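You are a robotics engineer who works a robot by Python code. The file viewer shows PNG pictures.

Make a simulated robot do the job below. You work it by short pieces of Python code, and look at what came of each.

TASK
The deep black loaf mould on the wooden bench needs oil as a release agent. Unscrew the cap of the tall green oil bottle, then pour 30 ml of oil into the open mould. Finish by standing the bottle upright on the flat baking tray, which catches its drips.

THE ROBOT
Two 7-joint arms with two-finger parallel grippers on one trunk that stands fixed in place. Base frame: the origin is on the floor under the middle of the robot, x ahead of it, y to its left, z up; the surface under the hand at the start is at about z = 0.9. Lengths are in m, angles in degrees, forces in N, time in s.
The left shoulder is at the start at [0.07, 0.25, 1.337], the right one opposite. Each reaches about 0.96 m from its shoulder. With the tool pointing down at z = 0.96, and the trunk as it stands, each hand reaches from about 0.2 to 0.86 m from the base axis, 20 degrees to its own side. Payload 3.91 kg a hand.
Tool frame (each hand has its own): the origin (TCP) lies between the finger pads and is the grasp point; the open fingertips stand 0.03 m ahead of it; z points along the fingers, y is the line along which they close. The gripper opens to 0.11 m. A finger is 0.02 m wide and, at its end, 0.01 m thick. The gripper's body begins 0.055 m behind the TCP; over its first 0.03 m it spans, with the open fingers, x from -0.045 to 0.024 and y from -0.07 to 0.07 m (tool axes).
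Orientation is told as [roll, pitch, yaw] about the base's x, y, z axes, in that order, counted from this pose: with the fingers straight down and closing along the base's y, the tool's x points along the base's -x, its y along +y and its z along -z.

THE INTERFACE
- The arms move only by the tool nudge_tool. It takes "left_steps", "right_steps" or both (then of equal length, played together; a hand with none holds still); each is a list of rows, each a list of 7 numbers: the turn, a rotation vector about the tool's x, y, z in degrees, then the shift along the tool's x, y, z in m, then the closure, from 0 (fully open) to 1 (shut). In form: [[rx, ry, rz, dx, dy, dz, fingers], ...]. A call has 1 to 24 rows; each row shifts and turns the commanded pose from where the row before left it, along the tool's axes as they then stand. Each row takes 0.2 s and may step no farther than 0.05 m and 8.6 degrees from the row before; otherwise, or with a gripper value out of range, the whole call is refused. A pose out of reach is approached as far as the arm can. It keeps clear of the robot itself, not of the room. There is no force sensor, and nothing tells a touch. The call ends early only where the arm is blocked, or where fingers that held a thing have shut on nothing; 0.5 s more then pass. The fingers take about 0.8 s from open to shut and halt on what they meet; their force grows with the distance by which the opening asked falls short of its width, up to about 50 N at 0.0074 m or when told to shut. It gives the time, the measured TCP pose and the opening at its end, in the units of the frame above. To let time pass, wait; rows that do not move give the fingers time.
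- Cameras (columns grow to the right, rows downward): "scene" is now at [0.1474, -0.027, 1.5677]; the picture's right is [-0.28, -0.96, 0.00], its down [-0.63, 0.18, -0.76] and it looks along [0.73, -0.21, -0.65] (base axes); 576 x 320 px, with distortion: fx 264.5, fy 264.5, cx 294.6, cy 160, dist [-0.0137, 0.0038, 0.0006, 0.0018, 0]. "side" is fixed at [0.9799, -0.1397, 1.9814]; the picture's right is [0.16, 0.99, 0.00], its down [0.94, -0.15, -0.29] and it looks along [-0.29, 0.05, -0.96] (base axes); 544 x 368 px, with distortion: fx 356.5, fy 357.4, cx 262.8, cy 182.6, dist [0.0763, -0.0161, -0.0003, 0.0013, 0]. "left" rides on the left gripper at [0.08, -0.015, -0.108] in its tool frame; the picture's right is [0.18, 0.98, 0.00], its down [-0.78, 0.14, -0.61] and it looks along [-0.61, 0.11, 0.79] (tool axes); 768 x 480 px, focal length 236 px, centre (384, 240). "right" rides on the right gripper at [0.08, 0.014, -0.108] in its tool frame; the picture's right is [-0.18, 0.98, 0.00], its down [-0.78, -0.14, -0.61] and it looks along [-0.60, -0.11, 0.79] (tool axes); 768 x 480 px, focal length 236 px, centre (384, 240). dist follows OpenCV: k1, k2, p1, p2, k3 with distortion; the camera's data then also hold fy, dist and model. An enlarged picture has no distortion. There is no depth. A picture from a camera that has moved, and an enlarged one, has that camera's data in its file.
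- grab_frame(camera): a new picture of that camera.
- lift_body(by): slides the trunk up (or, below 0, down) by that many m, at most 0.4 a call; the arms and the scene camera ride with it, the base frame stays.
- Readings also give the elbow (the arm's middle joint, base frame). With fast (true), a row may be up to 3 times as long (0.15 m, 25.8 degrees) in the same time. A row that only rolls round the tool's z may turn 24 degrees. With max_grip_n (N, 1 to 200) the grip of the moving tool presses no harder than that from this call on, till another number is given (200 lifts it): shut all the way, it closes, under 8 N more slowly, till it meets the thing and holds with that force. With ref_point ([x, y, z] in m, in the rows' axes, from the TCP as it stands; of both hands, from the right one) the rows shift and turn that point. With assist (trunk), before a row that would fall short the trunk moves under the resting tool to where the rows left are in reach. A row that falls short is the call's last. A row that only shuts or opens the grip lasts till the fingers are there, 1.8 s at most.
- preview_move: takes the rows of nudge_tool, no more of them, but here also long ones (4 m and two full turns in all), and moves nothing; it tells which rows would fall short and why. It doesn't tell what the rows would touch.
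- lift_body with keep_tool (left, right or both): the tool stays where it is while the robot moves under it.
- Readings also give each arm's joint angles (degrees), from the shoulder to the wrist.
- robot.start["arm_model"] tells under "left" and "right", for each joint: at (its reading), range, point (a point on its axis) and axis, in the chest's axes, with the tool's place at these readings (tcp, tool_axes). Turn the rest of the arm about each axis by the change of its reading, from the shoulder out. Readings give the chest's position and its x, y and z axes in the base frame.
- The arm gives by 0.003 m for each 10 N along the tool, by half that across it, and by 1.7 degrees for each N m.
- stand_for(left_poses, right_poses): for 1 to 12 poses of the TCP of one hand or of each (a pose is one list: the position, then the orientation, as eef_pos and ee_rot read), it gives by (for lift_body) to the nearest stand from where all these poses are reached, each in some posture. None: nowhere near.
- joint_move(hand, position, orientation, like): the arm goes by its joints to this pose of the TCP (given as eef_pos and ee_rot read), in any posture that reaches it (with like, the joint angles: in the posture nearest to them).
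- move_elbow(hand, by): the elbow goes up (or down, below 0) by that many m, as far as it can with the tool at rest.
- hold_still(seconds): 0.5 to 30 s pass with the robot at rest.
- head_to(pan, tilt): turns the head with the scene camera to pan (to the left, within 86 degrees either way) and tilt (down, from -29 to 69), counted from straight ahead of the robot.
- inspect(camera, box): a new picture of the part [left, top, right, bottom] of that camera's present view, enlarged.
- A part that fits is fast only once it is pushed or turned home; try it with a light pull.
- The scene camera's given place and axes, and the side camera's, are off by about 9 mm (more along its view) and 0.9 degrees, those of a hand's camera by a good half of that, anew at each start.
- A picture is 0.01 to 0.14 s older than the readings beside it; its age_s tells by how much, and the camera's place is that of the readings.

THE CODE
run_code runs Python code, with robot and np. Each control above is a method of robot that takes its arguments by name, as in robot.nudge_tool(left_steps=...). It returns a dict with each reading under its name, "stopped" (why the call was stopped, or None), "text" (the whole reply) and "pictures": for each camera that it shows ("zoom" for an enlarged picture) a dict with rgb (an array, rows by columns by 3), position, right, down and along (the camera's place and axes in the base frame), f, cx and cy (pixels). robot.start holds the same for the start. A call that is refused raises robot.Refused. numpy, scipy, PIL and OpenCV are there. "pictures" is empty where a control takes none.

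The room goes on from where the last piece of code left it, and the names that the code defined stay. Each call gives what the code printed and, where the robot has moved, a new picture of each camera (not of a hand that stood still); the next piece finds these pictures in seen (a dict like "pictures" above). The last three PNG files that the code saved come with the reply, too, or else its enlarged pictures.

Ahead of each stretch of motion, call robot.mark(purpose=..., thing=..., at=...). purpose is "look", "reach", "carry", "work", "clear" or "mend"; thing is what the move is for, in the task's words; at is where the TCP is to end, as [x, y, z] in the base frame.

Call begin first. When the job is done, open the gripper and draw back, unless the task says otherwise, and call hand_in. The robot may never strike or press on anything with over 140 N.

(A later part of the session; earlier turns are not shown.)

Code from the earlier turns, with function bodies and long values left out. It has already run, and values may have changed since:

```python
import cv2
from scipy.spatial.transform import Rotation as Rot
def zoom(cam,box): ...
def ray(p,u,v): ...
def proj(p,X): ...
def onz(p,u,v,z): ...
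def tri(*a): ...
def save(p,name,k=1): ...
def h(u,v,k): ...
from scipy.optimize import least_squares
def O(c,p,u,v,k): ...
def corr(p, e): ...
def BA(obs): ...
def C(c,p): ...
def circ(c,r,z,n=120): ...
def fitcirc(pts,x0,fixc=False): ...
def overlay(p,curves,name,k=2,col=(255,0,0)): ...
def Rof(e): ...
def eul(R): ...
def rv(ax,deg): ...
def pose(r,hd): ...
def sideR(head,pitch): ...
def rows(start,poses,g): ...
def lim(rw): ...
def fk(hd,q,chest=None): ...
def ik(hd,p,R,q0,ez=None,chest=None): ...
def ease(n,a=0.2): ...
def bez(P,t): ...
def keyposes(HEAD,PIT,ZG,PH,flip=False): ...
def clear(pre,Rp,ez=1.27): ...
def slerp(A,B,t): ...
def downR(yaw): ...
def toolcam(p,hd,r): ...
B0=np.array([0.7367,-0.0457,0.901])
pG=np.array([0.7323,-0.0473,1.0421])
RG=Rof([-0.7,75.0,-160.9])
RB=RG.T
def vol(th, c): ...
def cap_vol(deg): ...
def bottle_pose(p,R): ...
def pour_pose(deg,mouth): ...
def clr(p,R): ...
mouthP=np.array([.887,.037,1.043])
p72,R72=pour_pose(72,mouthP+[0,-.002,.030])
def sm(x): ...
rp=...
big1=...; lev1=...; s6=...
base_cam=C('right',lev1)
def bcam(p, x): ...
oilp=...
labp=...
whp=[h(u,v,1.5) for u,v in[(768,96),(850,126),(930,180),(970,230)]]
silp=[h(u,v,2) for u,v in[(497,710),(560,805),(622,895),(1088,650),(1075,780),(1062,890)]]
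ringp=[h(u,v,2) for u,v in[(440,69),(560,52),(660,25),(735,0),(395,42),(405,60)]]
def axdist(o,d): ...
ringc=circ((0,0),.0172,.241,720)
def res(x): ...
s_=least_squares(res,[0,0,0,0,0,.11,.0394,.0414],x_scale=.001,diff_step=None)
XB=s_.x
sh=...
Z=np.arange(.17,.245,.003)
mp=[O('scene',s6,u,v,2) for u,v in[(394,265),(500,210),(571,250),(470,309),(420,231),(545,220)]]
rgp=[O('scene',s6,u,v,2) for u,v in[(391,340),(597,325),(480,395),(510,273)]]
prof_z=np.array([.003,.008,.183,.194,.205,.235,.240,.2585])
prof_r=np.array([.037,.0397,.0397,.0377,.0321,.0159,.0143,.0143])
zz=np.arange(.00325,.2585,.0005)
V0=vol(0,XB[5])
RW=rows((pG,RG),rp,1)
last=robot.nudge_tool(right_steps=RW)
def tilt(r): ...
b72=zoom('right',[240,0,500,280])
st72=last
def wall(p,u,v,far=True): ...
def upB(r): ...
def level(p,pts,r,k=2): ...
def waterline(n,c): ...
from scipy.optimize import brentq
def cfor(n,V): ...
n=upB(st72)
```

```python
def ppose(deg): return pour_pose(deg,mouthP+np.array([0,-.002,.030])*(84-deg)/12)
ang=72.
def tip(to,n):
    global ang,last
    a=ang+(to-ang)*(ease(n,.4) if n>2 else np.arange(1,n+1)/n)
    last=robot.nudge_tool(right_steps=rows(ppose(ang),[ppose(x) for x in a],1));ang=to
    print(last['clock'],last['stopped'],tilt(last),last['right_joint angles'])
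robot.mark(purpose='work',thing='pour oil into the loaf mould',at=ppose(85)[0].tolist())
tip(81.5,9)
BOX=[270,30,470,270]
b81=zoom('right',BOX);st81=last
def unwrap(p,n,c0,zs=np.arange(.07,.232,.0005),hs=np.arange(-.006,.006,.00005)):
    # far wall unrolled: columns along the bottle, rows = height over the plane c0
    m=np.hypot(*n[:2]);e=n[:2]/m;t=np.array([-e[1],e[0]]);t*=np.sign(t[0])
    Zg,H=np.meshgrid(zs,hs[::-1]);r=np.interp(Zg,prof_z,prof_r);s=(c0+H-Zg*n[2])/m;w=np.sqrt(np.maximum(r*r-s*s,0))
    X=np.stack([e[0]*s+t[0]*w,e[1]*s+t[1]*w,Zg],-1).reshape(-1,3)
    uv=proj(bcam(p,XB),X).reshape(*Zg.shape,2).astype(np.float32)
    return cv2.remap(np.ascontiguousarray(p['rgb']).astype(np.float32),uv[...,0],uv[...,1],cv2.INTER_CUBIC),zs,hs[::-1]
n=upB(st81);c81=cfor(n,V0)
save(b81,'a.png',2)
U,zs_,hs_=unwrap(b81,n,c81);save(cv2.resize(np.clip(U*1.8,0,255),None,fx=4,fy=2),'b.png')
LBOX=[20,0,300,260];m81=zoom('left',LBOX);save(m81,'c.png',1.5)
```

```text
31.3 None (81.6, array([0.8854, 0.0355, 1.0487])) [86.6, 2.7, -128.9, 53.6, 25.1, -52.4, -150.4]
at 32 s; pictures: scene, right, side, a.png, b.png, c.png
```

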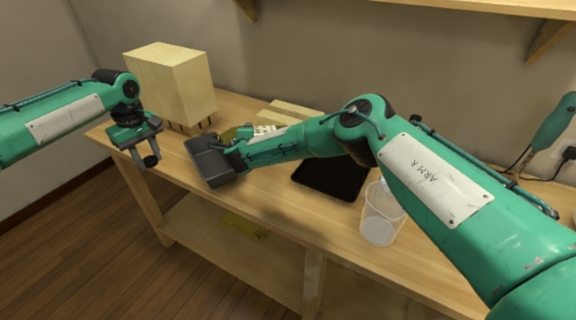

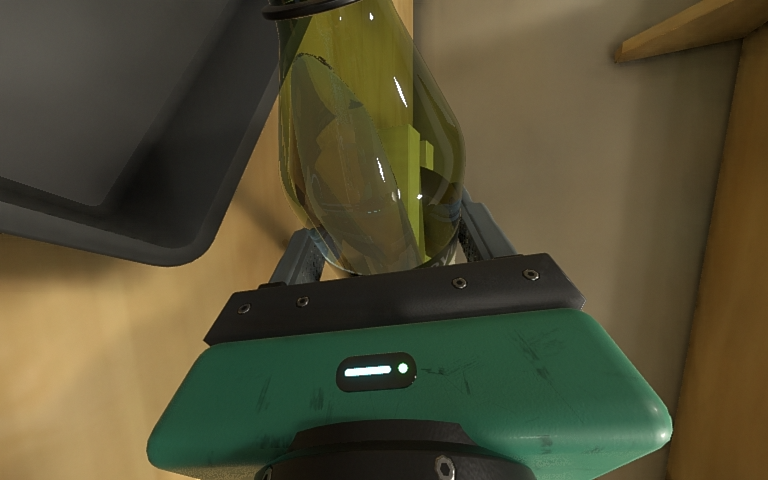

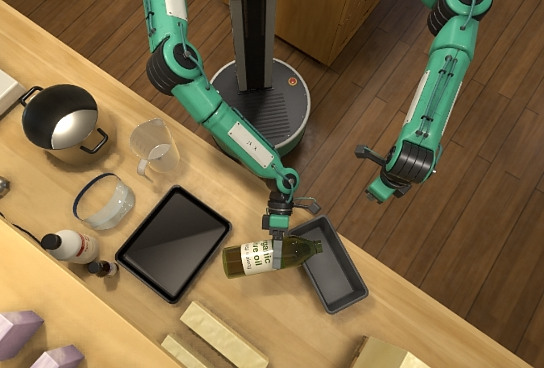

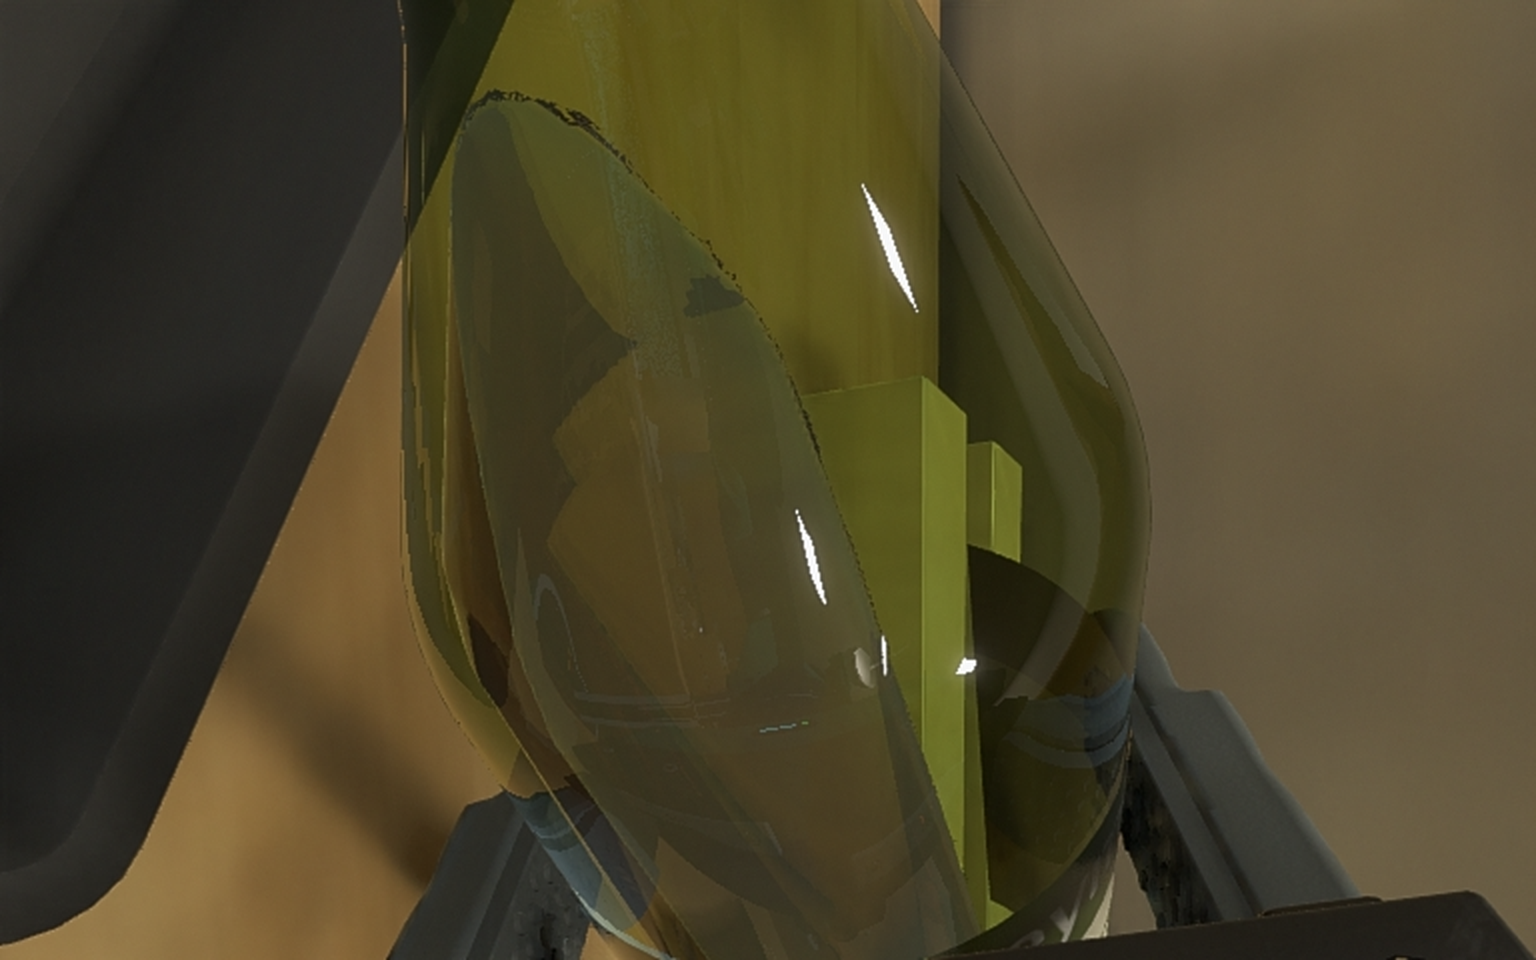

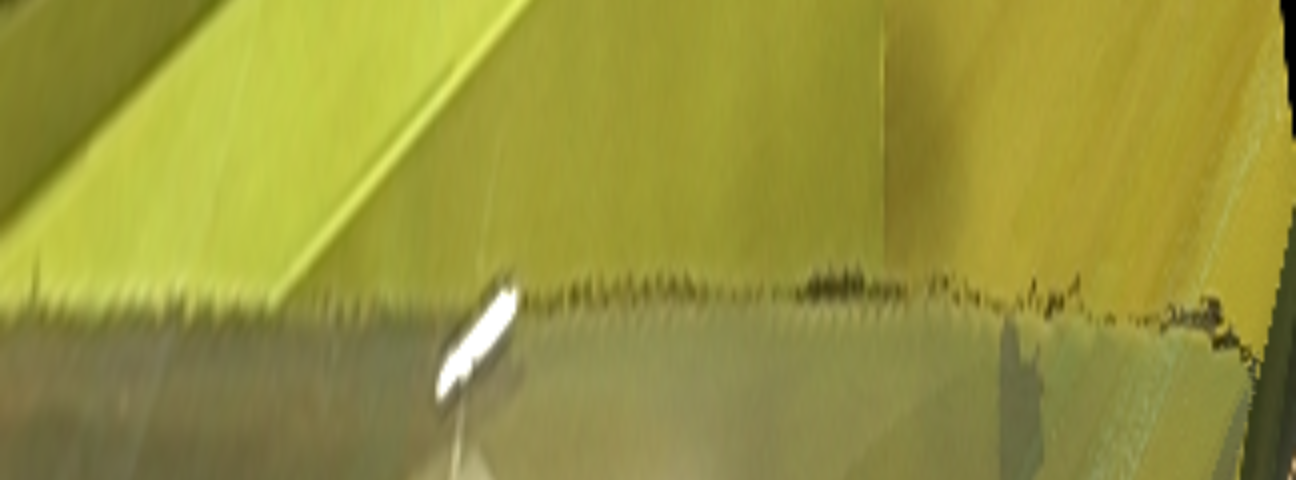

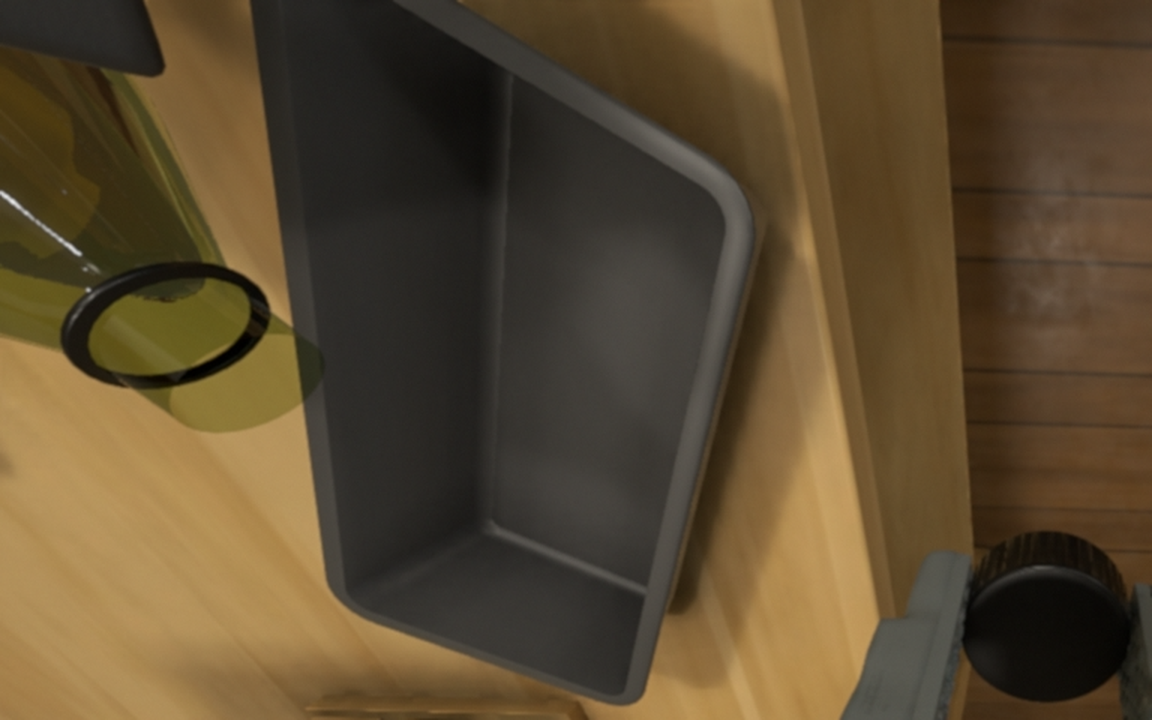

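```python
b81b=zoom('right',BOX)
print(upB(st81),st81['right_ee_rot'],c81)
def upcam(p):
    # up direction in the bottle frame from the picture's own axes
    pc_=C('right',p);q=bcam(p,XB)
    return sum(pc_[k][2]*q[k] for k in('right','down','along'))
print(upcam(b72),upcam(b81),upcam(b81b))
ims=[]
for p in(b72,b81,b81b):
    n=upcam(p);U,zs_,hs_=unwrap(p,n,cfor(n,V0));im=cv2.resize(np.clip(U*1.8,0,255),None,fx=4,fy=1);im[120,::8]=(255,0,0);ims.append(im)
save(np.vstack(ims),'b.png')
n=upcam(b81b)
overlay(bcam(b81b,XB),[waterline(n,cfor(n,V0))],'a.png',2)
save(zoom('side',[215,225,335,290]),'c.png',2)
```

```text
[ 0.0009 -0.9893  0.1461] [68.8, 3.3, -103.9] 0.016734269883335106
[-0.0035 -0.951   0.3091] [-0.0004 -0.9892  0.1463] [-0.0005 -0.9892  0.1467]
at 32 s; pictures: b.png, a.png, c.png
```

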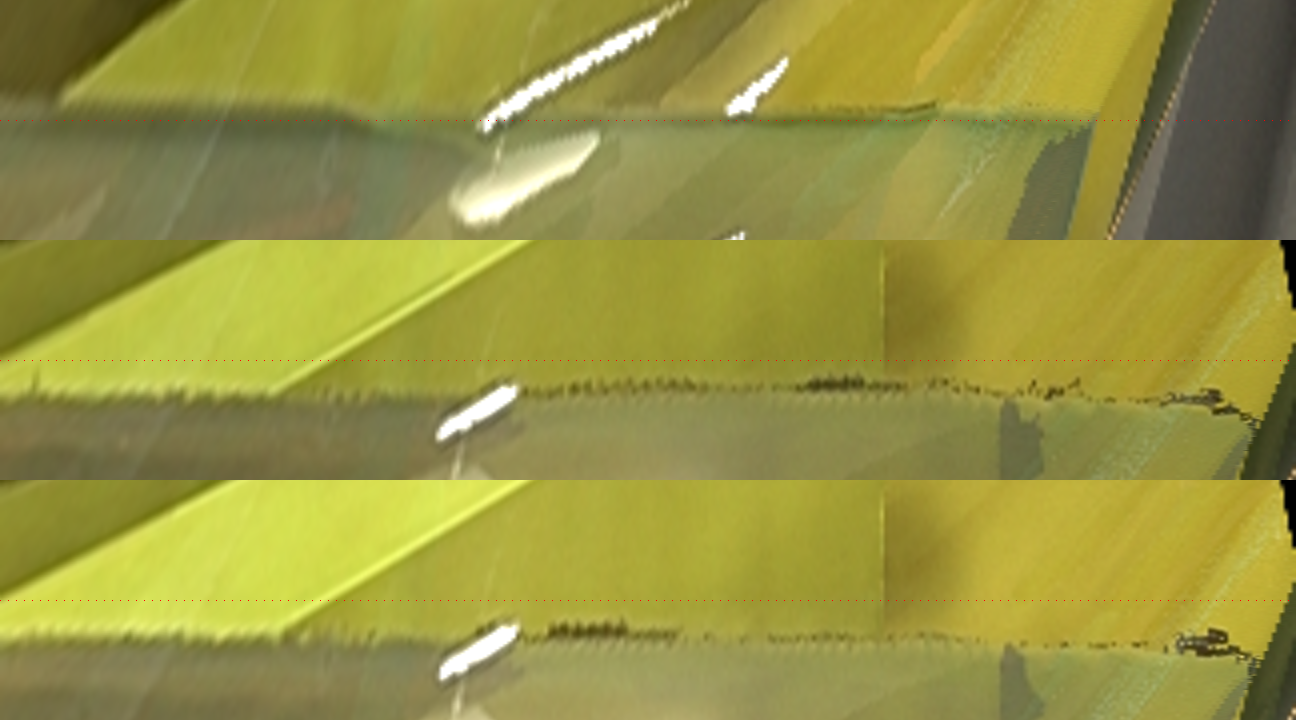

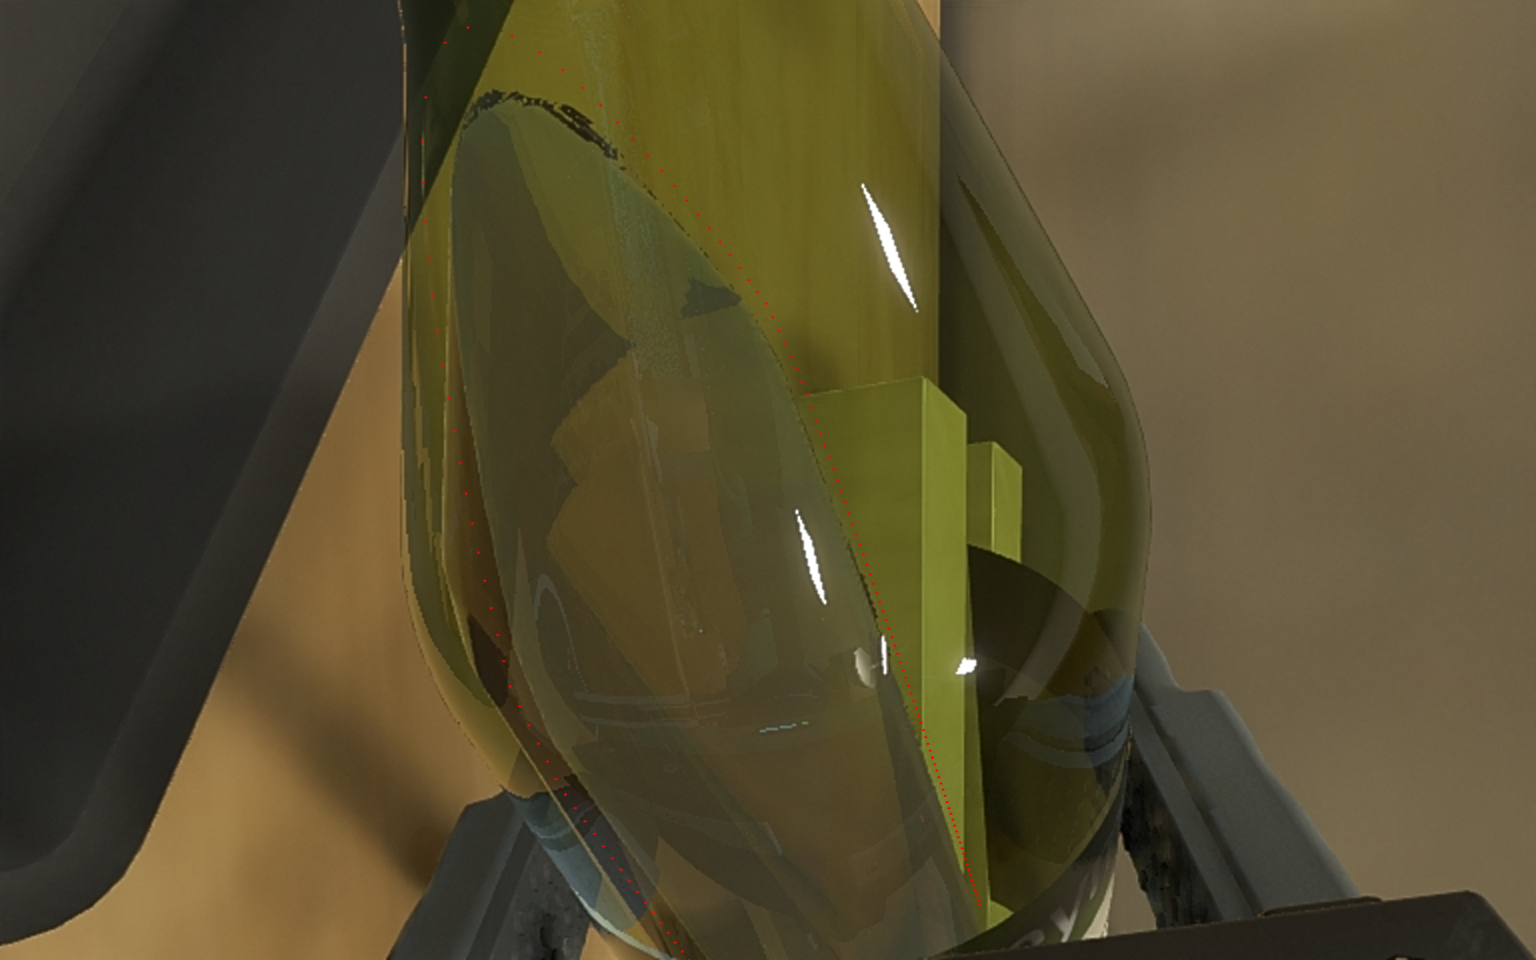

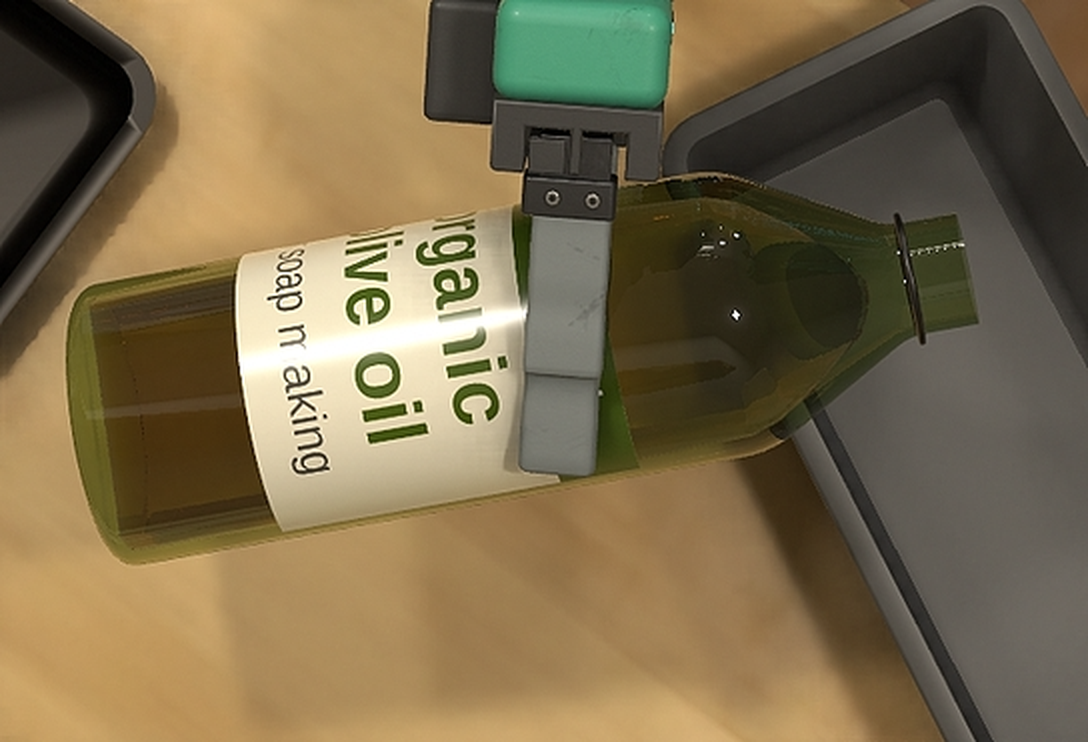

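```python
q=bcam(b81b,XB);n=upcam(b81b)
print('body silhouette')
for u,v in[(447,400),(443,500),(443,560),(452,610),(475,670),(520,745),(560,810),(620,900),(650,945)]:
    Z2=np.arange(.03,.25,.0005);a=np.array([np.hypot(*onz(q,*h(u,v,2),z)[:2]) for z in Z2]);i=a.argmin();j=np.argmin(a+.52*Z2);print((u,v),round(Z2[i]*1000,1),round(a[i]*1000,1),'cone',round(Z2[j]*1000,1),round(a[j]*1000,1))
near=[(462,135),(452,190),(456,300),(466,400),(485,510),(510,630),(545,725),(590,805),(640,880),(690,945)]
far=[(500,102),(560,118),(620,165),(690,238),(745,298),(778,355),(805,420),(840,520),(872,610),(905,710),(935,800),(965,885)]
for c in(.0162,.0167,.0172):
    print(c)
    for pts in(near,far):
        o_=[]
        for u,v in pts:
            o,d=ray(q,*h(u,v,2));X=o+d*(c-o@n)/(d@n);o_.append((round(X[2]*1000).__int__(),round(np.hypot(*X[:2])*1000,1).item()))
        print('  ',o_)
save(zoom('right',[270,30,400,130]),'a.png',1.5)
save(zoom('left',[0,0,130,165]),'b.png',1.5)
sdz=zoom('side',[215,230,275,285]);save(sdz,'c.png',2)
```

```text
body silhouette
(447, 400) 211.5 26.6 cone 209.0 27.2
(443, 500) 204.0 31.2 cone 200.0 32.2
(443, 560) 199.0 33.9 cone 193.5 35.5
(452, 610) 194.5 35.7 cone 187.5 37.5
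(475, 670) 187.5 36.9 cone 178.0 39.4
(520, 745) 176.0 37.1 cone 162.0 40.9
(560, 810) 164.5 37.2 cone 144.0 42.9
(620, 900) 143.5 36.8 cone 109.0 46.9
(650, 945) 130.5 36.6 cone 83.5 50.9
0.0162
   [(227, 17.8), (224, 19.2), (218, 22.2), (213, 25.6), (205, 29.4), (197, 33.9), (188, 36.6), (178, 37.7), (166, 38.1), (152, 37.8)]
   [(227, 17.4), (223, 19.4), (217, 22.9), (207, 28.4), (196, 34.5), (187, 37.2), (177, 38.0), (160, 37.5), (142, 37.3), (119, 36.4), (93, 35.9), (62, 36.7)]
0.0167
   [(227, 17.5), (224, 19.0), (219, 22.3), (213, 25.7), (206, 29.6), (197, 34.2), (188, 36.9), (178, 38.0), (166, 38.4), (153, 38.1)]
   [(227, 16.8), (223, 18.6), (217, 22.0), (207, 27.4), (197, 33.5), (188, 36.2), (178, 36.9), (161, 36.5), (143, 36.3), (120, 35.4), (94, 35.0), (63, 35.8)]
0.0172
   [(227, 17.3), (225, 18.9), (219, 22.3), (213, 25.9), (206, 29.8), (198, 34.4), (189, 37.1), (179, 38.2), (167, 38.7), (154, 38.4)]
   [(227, 16.3), (223, 17.9), (217, 21.1), (207, 26.4), (197, 32.5), (188, 35.1), (178, 35.9), (162, 35.4), (144, 35.3), (121, 34.5), (95, 34.1), (65, 35.0)]
at 32 s; pictures: a.png, b.png, c.png
```

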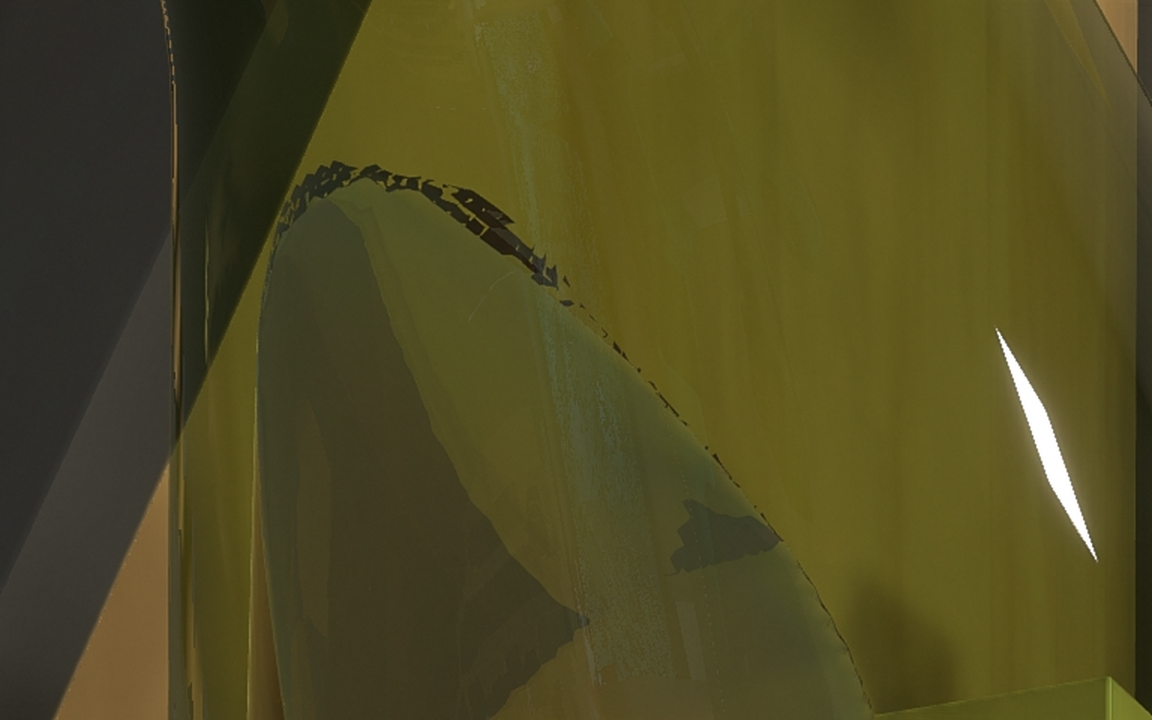

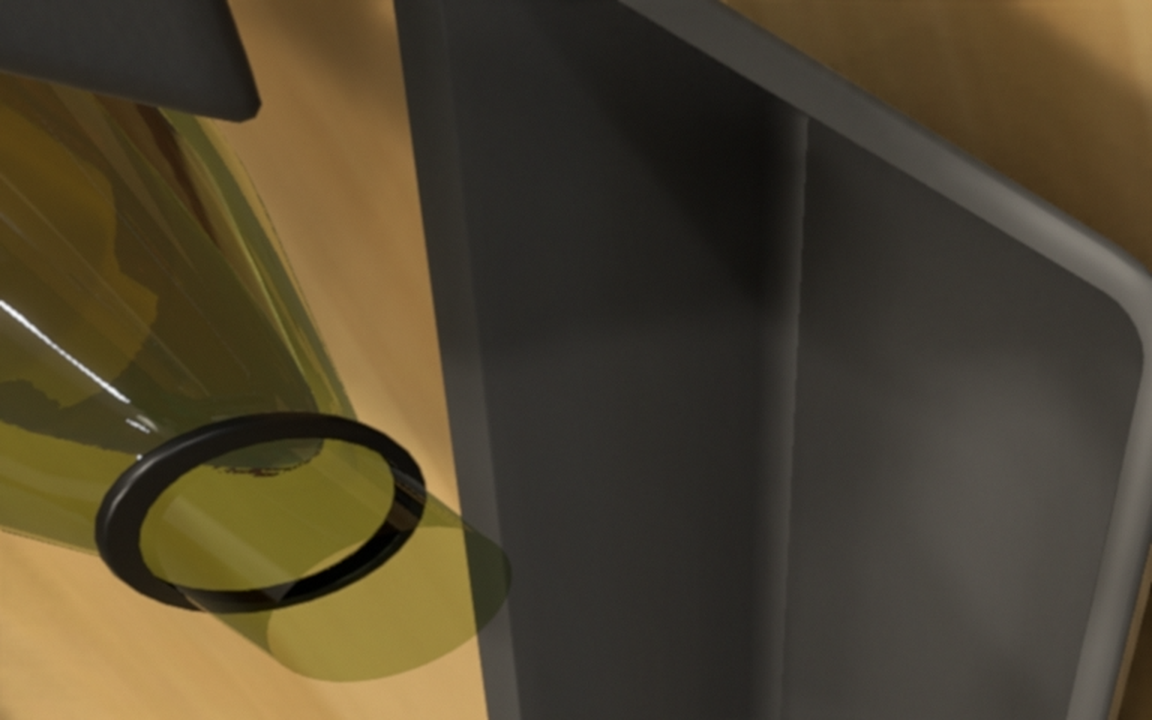

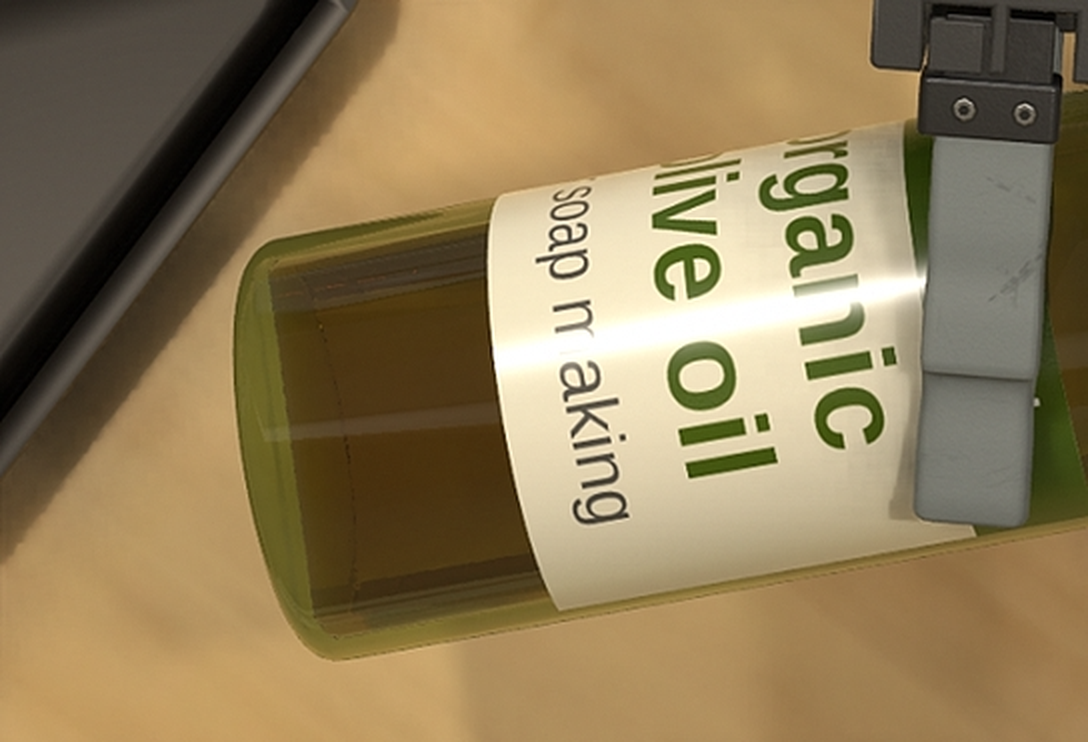

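```python
import time
prof_z=np.array([.005,.186,.194,.235,.240,.2585]);prof_r=np.array([.0373,.0373,.0353,.0133,.0117,.0117])
zz=np.arange(.00525,.2585,.0005);rr=np.interp(zz,prof_z,prof_r)
def cap_vol(deg,rn=.0117):
    th=np.radians(deg);return vol(th,.2585*np.cos(th)-rn*np.sin(th))
V0=vol(0,XB[5]);print(V0,[(d,round(cap_vol(d)),round(cap_vol(d,.0143))) for d in(83,84,85,86,87,88)])
from scipy.ndimage import gaussian_filter
def gauge(p,show=None):
    n=upcam(p);n=np.array([0,-np.sqrt(1-n[2]**2),n[2]]);c0=cfor(n,V0)
    U,zs_,hs_=unwrap(p,n,c0,np.arange(.07,.183,.0005),np.arange(-.005,.003,.00005))
    F=gaussian_filter(U[...,1]-U[...,2],(2,1));g=-np.gradient(F,axis=0)
    g[:8]=0;g[-8:]=0
    i=g.argmax(0);e=np.array([np.average(hs_[max(0,k-10):k+11],weights=np.maximum(g[max(0,k-10):k+11,j],0)**2+1e-9) for j,k in enumerate(i)])
    ok=(U.min(2).max(0)<150)
    s=least_squares(lambda x:(e[ok]-x[0]-x[1]*(zs_[ok]-.113))*1000,[np.median(e),0],loss='cauchy',f_scale=.15,x_scale=.001)
    V=vol(np.arccos(n[2]),c0+s.x[0])
    head=c0+s.x[0]-(.2585*n[2]+.0117*n[1])
    if show is not None:
        im=cv2.resize(np.clip(U*1.8,0,255),None,fx=4,fy=1)
        for j in range(len(zs_)):im[int(np.clip((hs_[0]-s.x[0]-s.x[1]*(zs_[j]-.113))/.00005,0,len(hs_)-1)),4*j]=(255,0,0)
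        show.append(im)
    return dict(V=round(float(V),1),dh=round(1000*float(s.x[0]),2),slope=round(float(np.degrees(s.x[1])),2),tilt=round(float(np.degrees(np.arccos(n[2]))),2),head=round(1000*float(head),2),rms=round(float(np.median(np.abs(s.fun))),3))
GB=[340,120,450,258]
ims=[]
t0=time.time();g81=zoom('right',GB);t1=time.time()
for p in(b81,b81b,g81):print(gauge(p,ims))
print(t1-t0,(time.time()-t1)/3)
save(np.vstack(ims),'a.png')
MB=[150,150,260,235];m_empty=zoom('left',MB);save(m_empty,'b.png',1.5)
RB2=[0,120,200,250];r_empty=zoom('right',RB2);save(r_empty,'c.png',1.5)
sc_empty=zoom('scene',[180,130,240,190]);sd_empty=zoom('side',[275,205,380,322])
```

```text
456.75554329485266 [(83, 549, 509), (84, 510, 469), (85, 469, 428), (86, 429, 387), (87, 388, 347), (88, 347, 307)]
{'V': 451.7, 'dh': -0.33, 'slope': 0.45, 'tilt': 81.59, 'head': -9.87, 'rms': 0.133}
{'V': 448.4, 'dh': -0.55, 'slope': -0.01, 'tilt': 81.56, 'head': -10.15, 'rms': 0.1}
{'V': 449.8, 'dh': -0.46, 'slope': -0.02, 'tilt': 81.56, 'head': -10.07, 'rms': 0.062}
1.7771823406219482 0.014819860458374023
at 32 s; pictures: a.png, b.png, c.png
```

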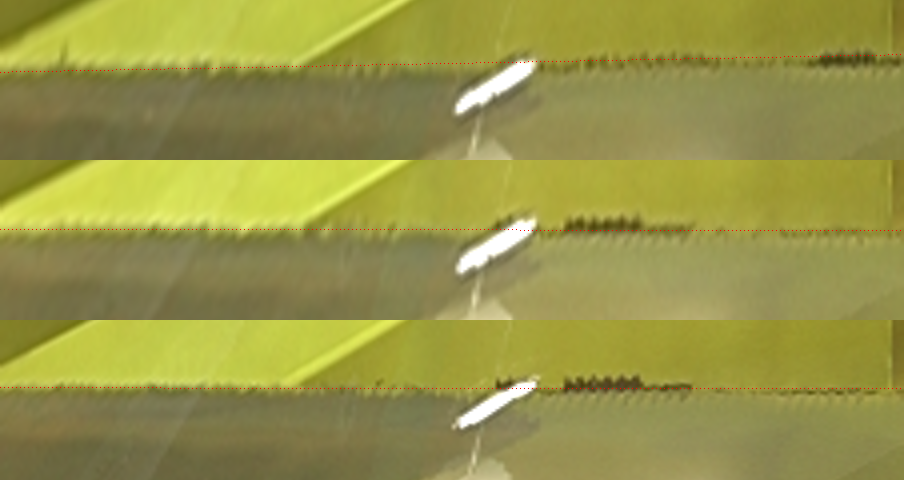

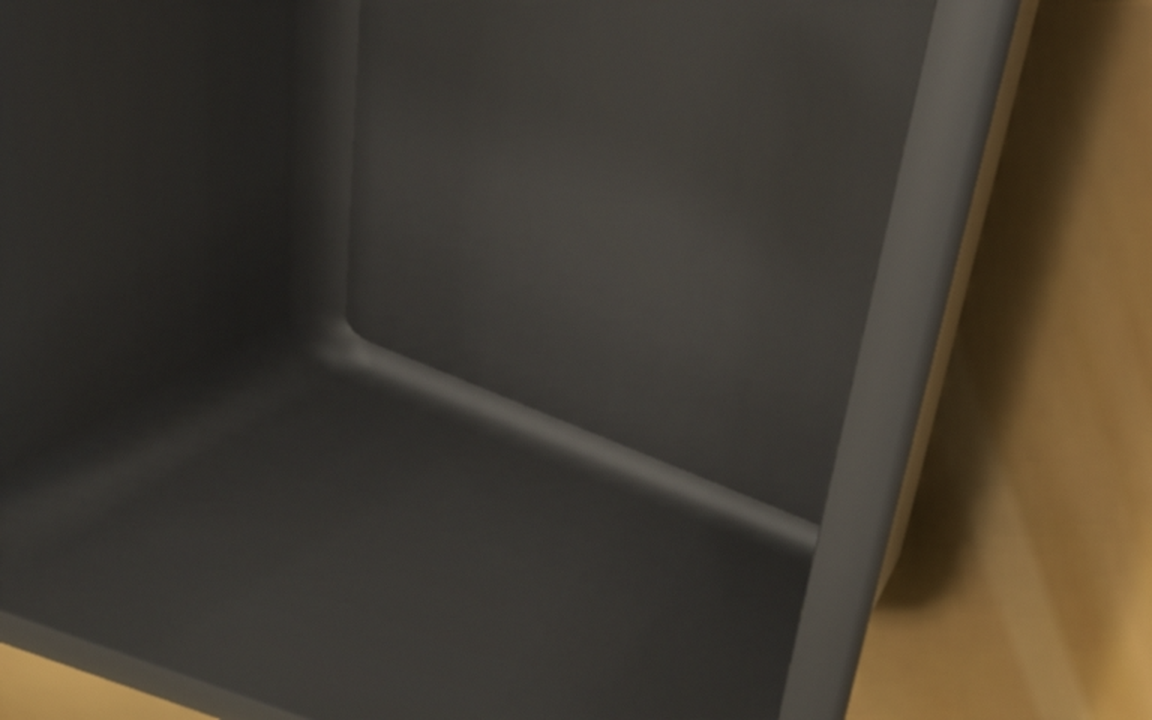

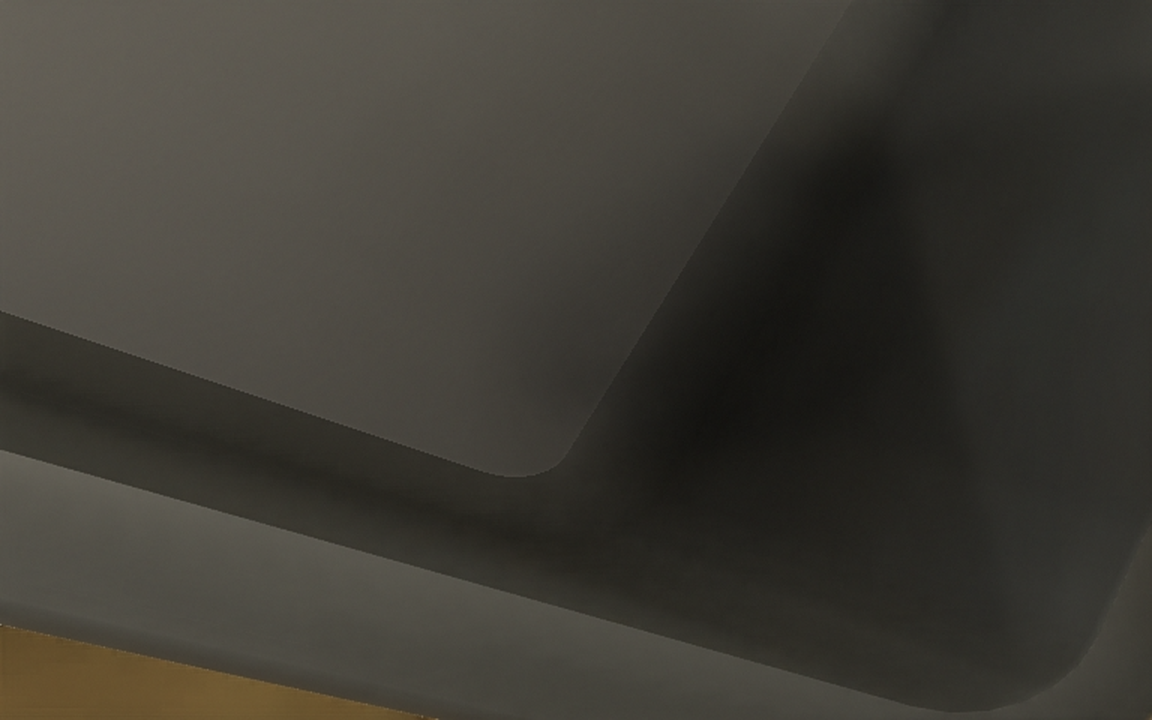

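```python
log=[]
def look(ims=None):
    r=robot.inspect(camera='right',box=GB);p=r['pictures']['zoom'];g=gauge(p,ims);log.append((last['clock'],ang,g,p));print(g);return g
tip(84.4,7)
ims=[];look(ims)
a=zoom('left',LBOX)
look(ims)
save(np.vstack(ims),'a.png');save(a,'b.png',1.5);save(zoom('right',[240,0,500,280]),'c.png',1.5)
```

```text
33.5 None (84.29, array([0.8867, 0.0365, 1.042 ])) [86.4, 2.0, -129.8, 52.9, 25.2, -53.3, -152.1]
{'V': 449.3, 'dh': -0.47, 'slope': -0.21, 'tilt': 84.29, 'head': -3.07, 'rms': 0.055}
{'V': 448.4, 'dh': -0.53, 'slope': -0.18, 'tilt': 84.28, 'head': -3.13, 'rms': 0.055}
at 34 s; pictures: scene, side, a.png, b.png, c.png
```

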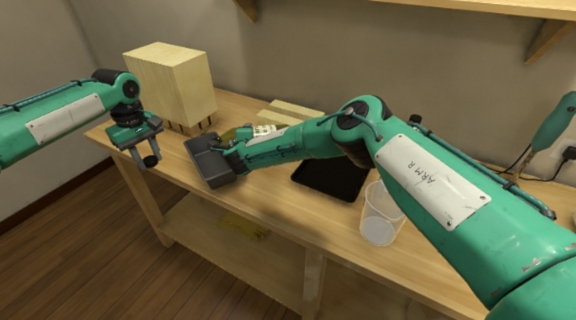

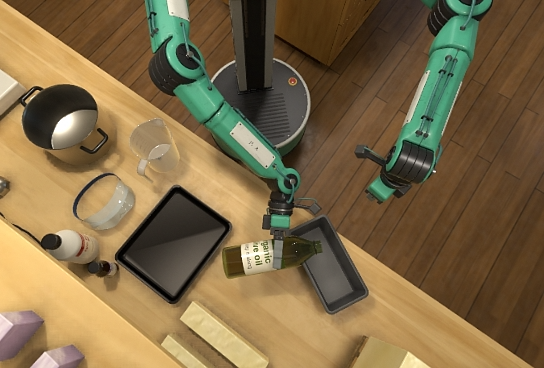

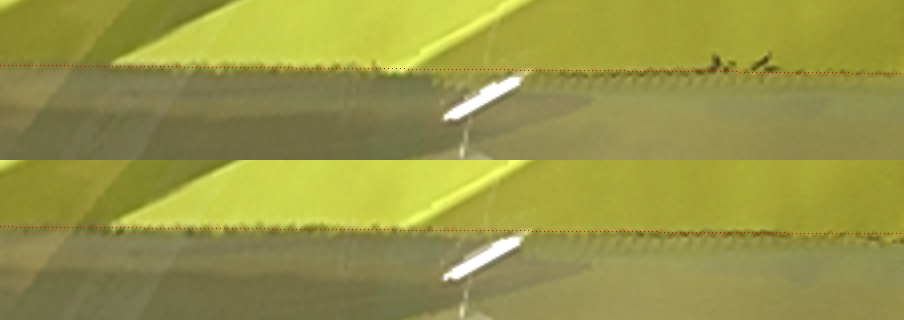

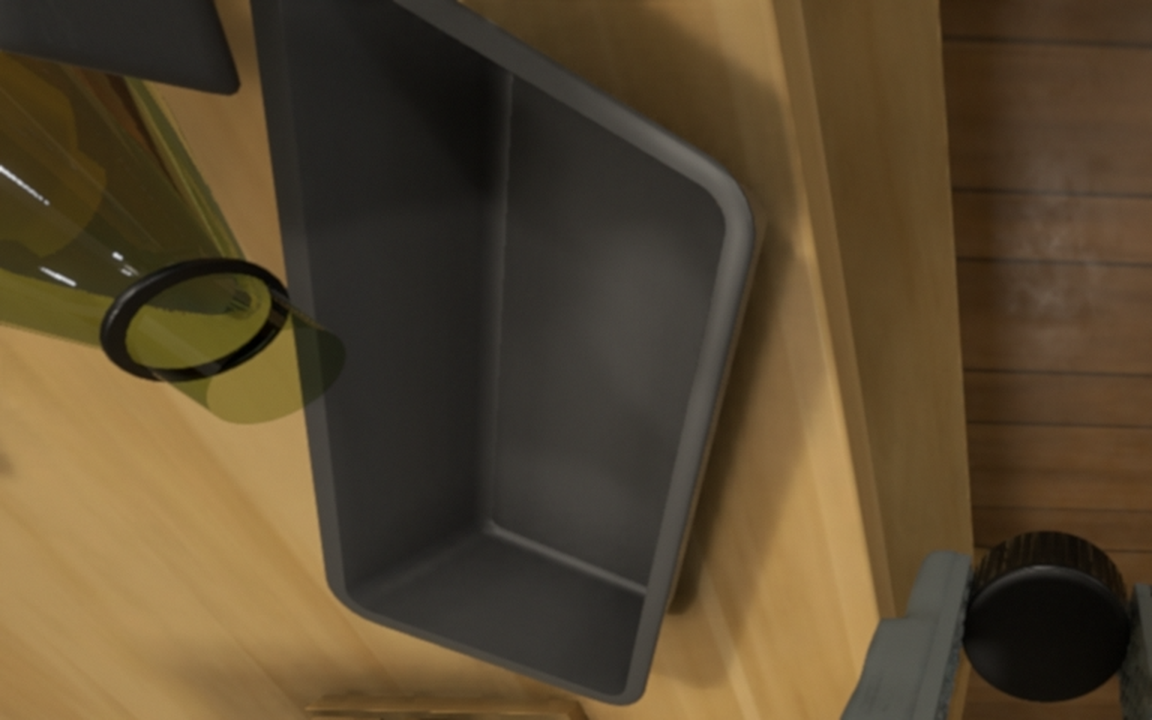

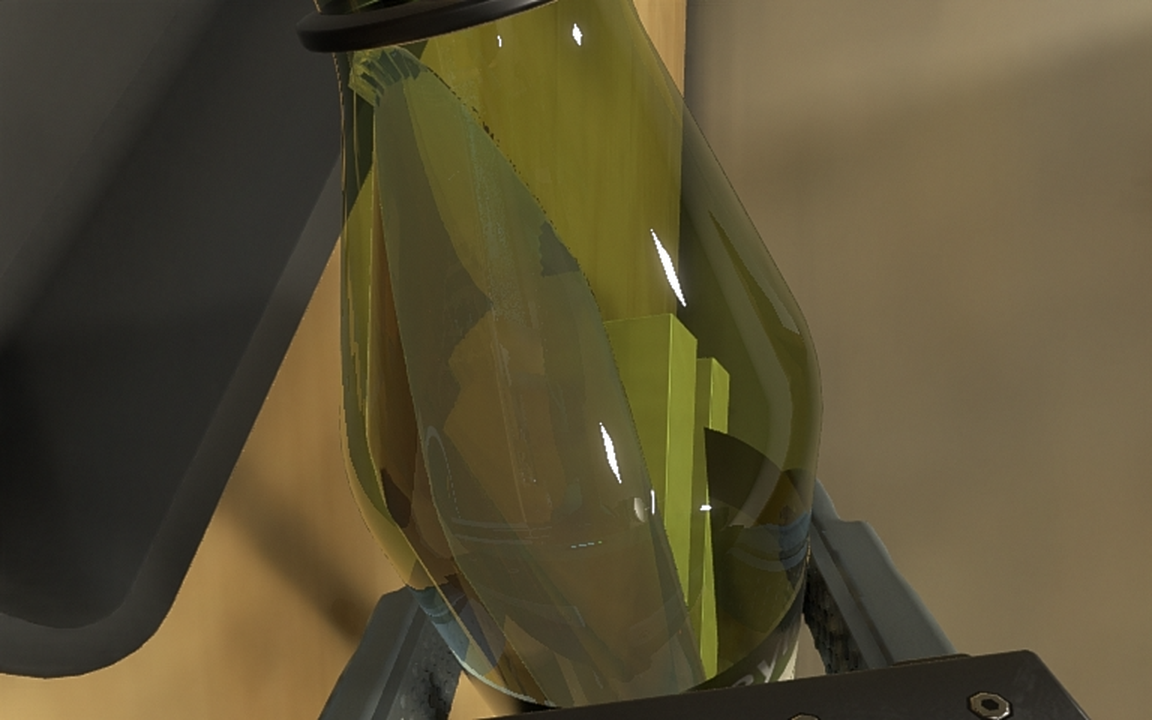

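```python
ims=[];g=look(ims);VB=g['V']
tip(85.9,5)
g=look(ims)
a=zoom('left',LBOX)
g=look(ims)
b=zoom('right',[240,0,500,280])
if VB-g['V']>10: tip(83,3)
save(np.vstack(ims),'a.png');save(a,'b.png',1.5);save(b,'c.png',1.5)
```

```text
{'V': 448.4, 'dh': -0.53, 'slope': -0.18, 'tilt': 84.28, 'head': -3.13, 'rms': 0.052}
35.0 None (85.87, array([0.8865, 0.0374, 1.0381])) [86.3, 1.4, -130.1, 52.2, 25.8, -53.7, -153.6]
{'V': 449.0, 'dh': -0.48, 'slope': 0.2, 'tilt': 85.88, 'head': 0.97, 'rms': 0.047}
{'V': 451.0, 'dh': -0.35, 'slope': -0.1, 'tilt': 85.76, 'head': 0.79, 'rms': 0.101}
at 37 s; pictures: scene, side, a.png, b.png, c.png
```

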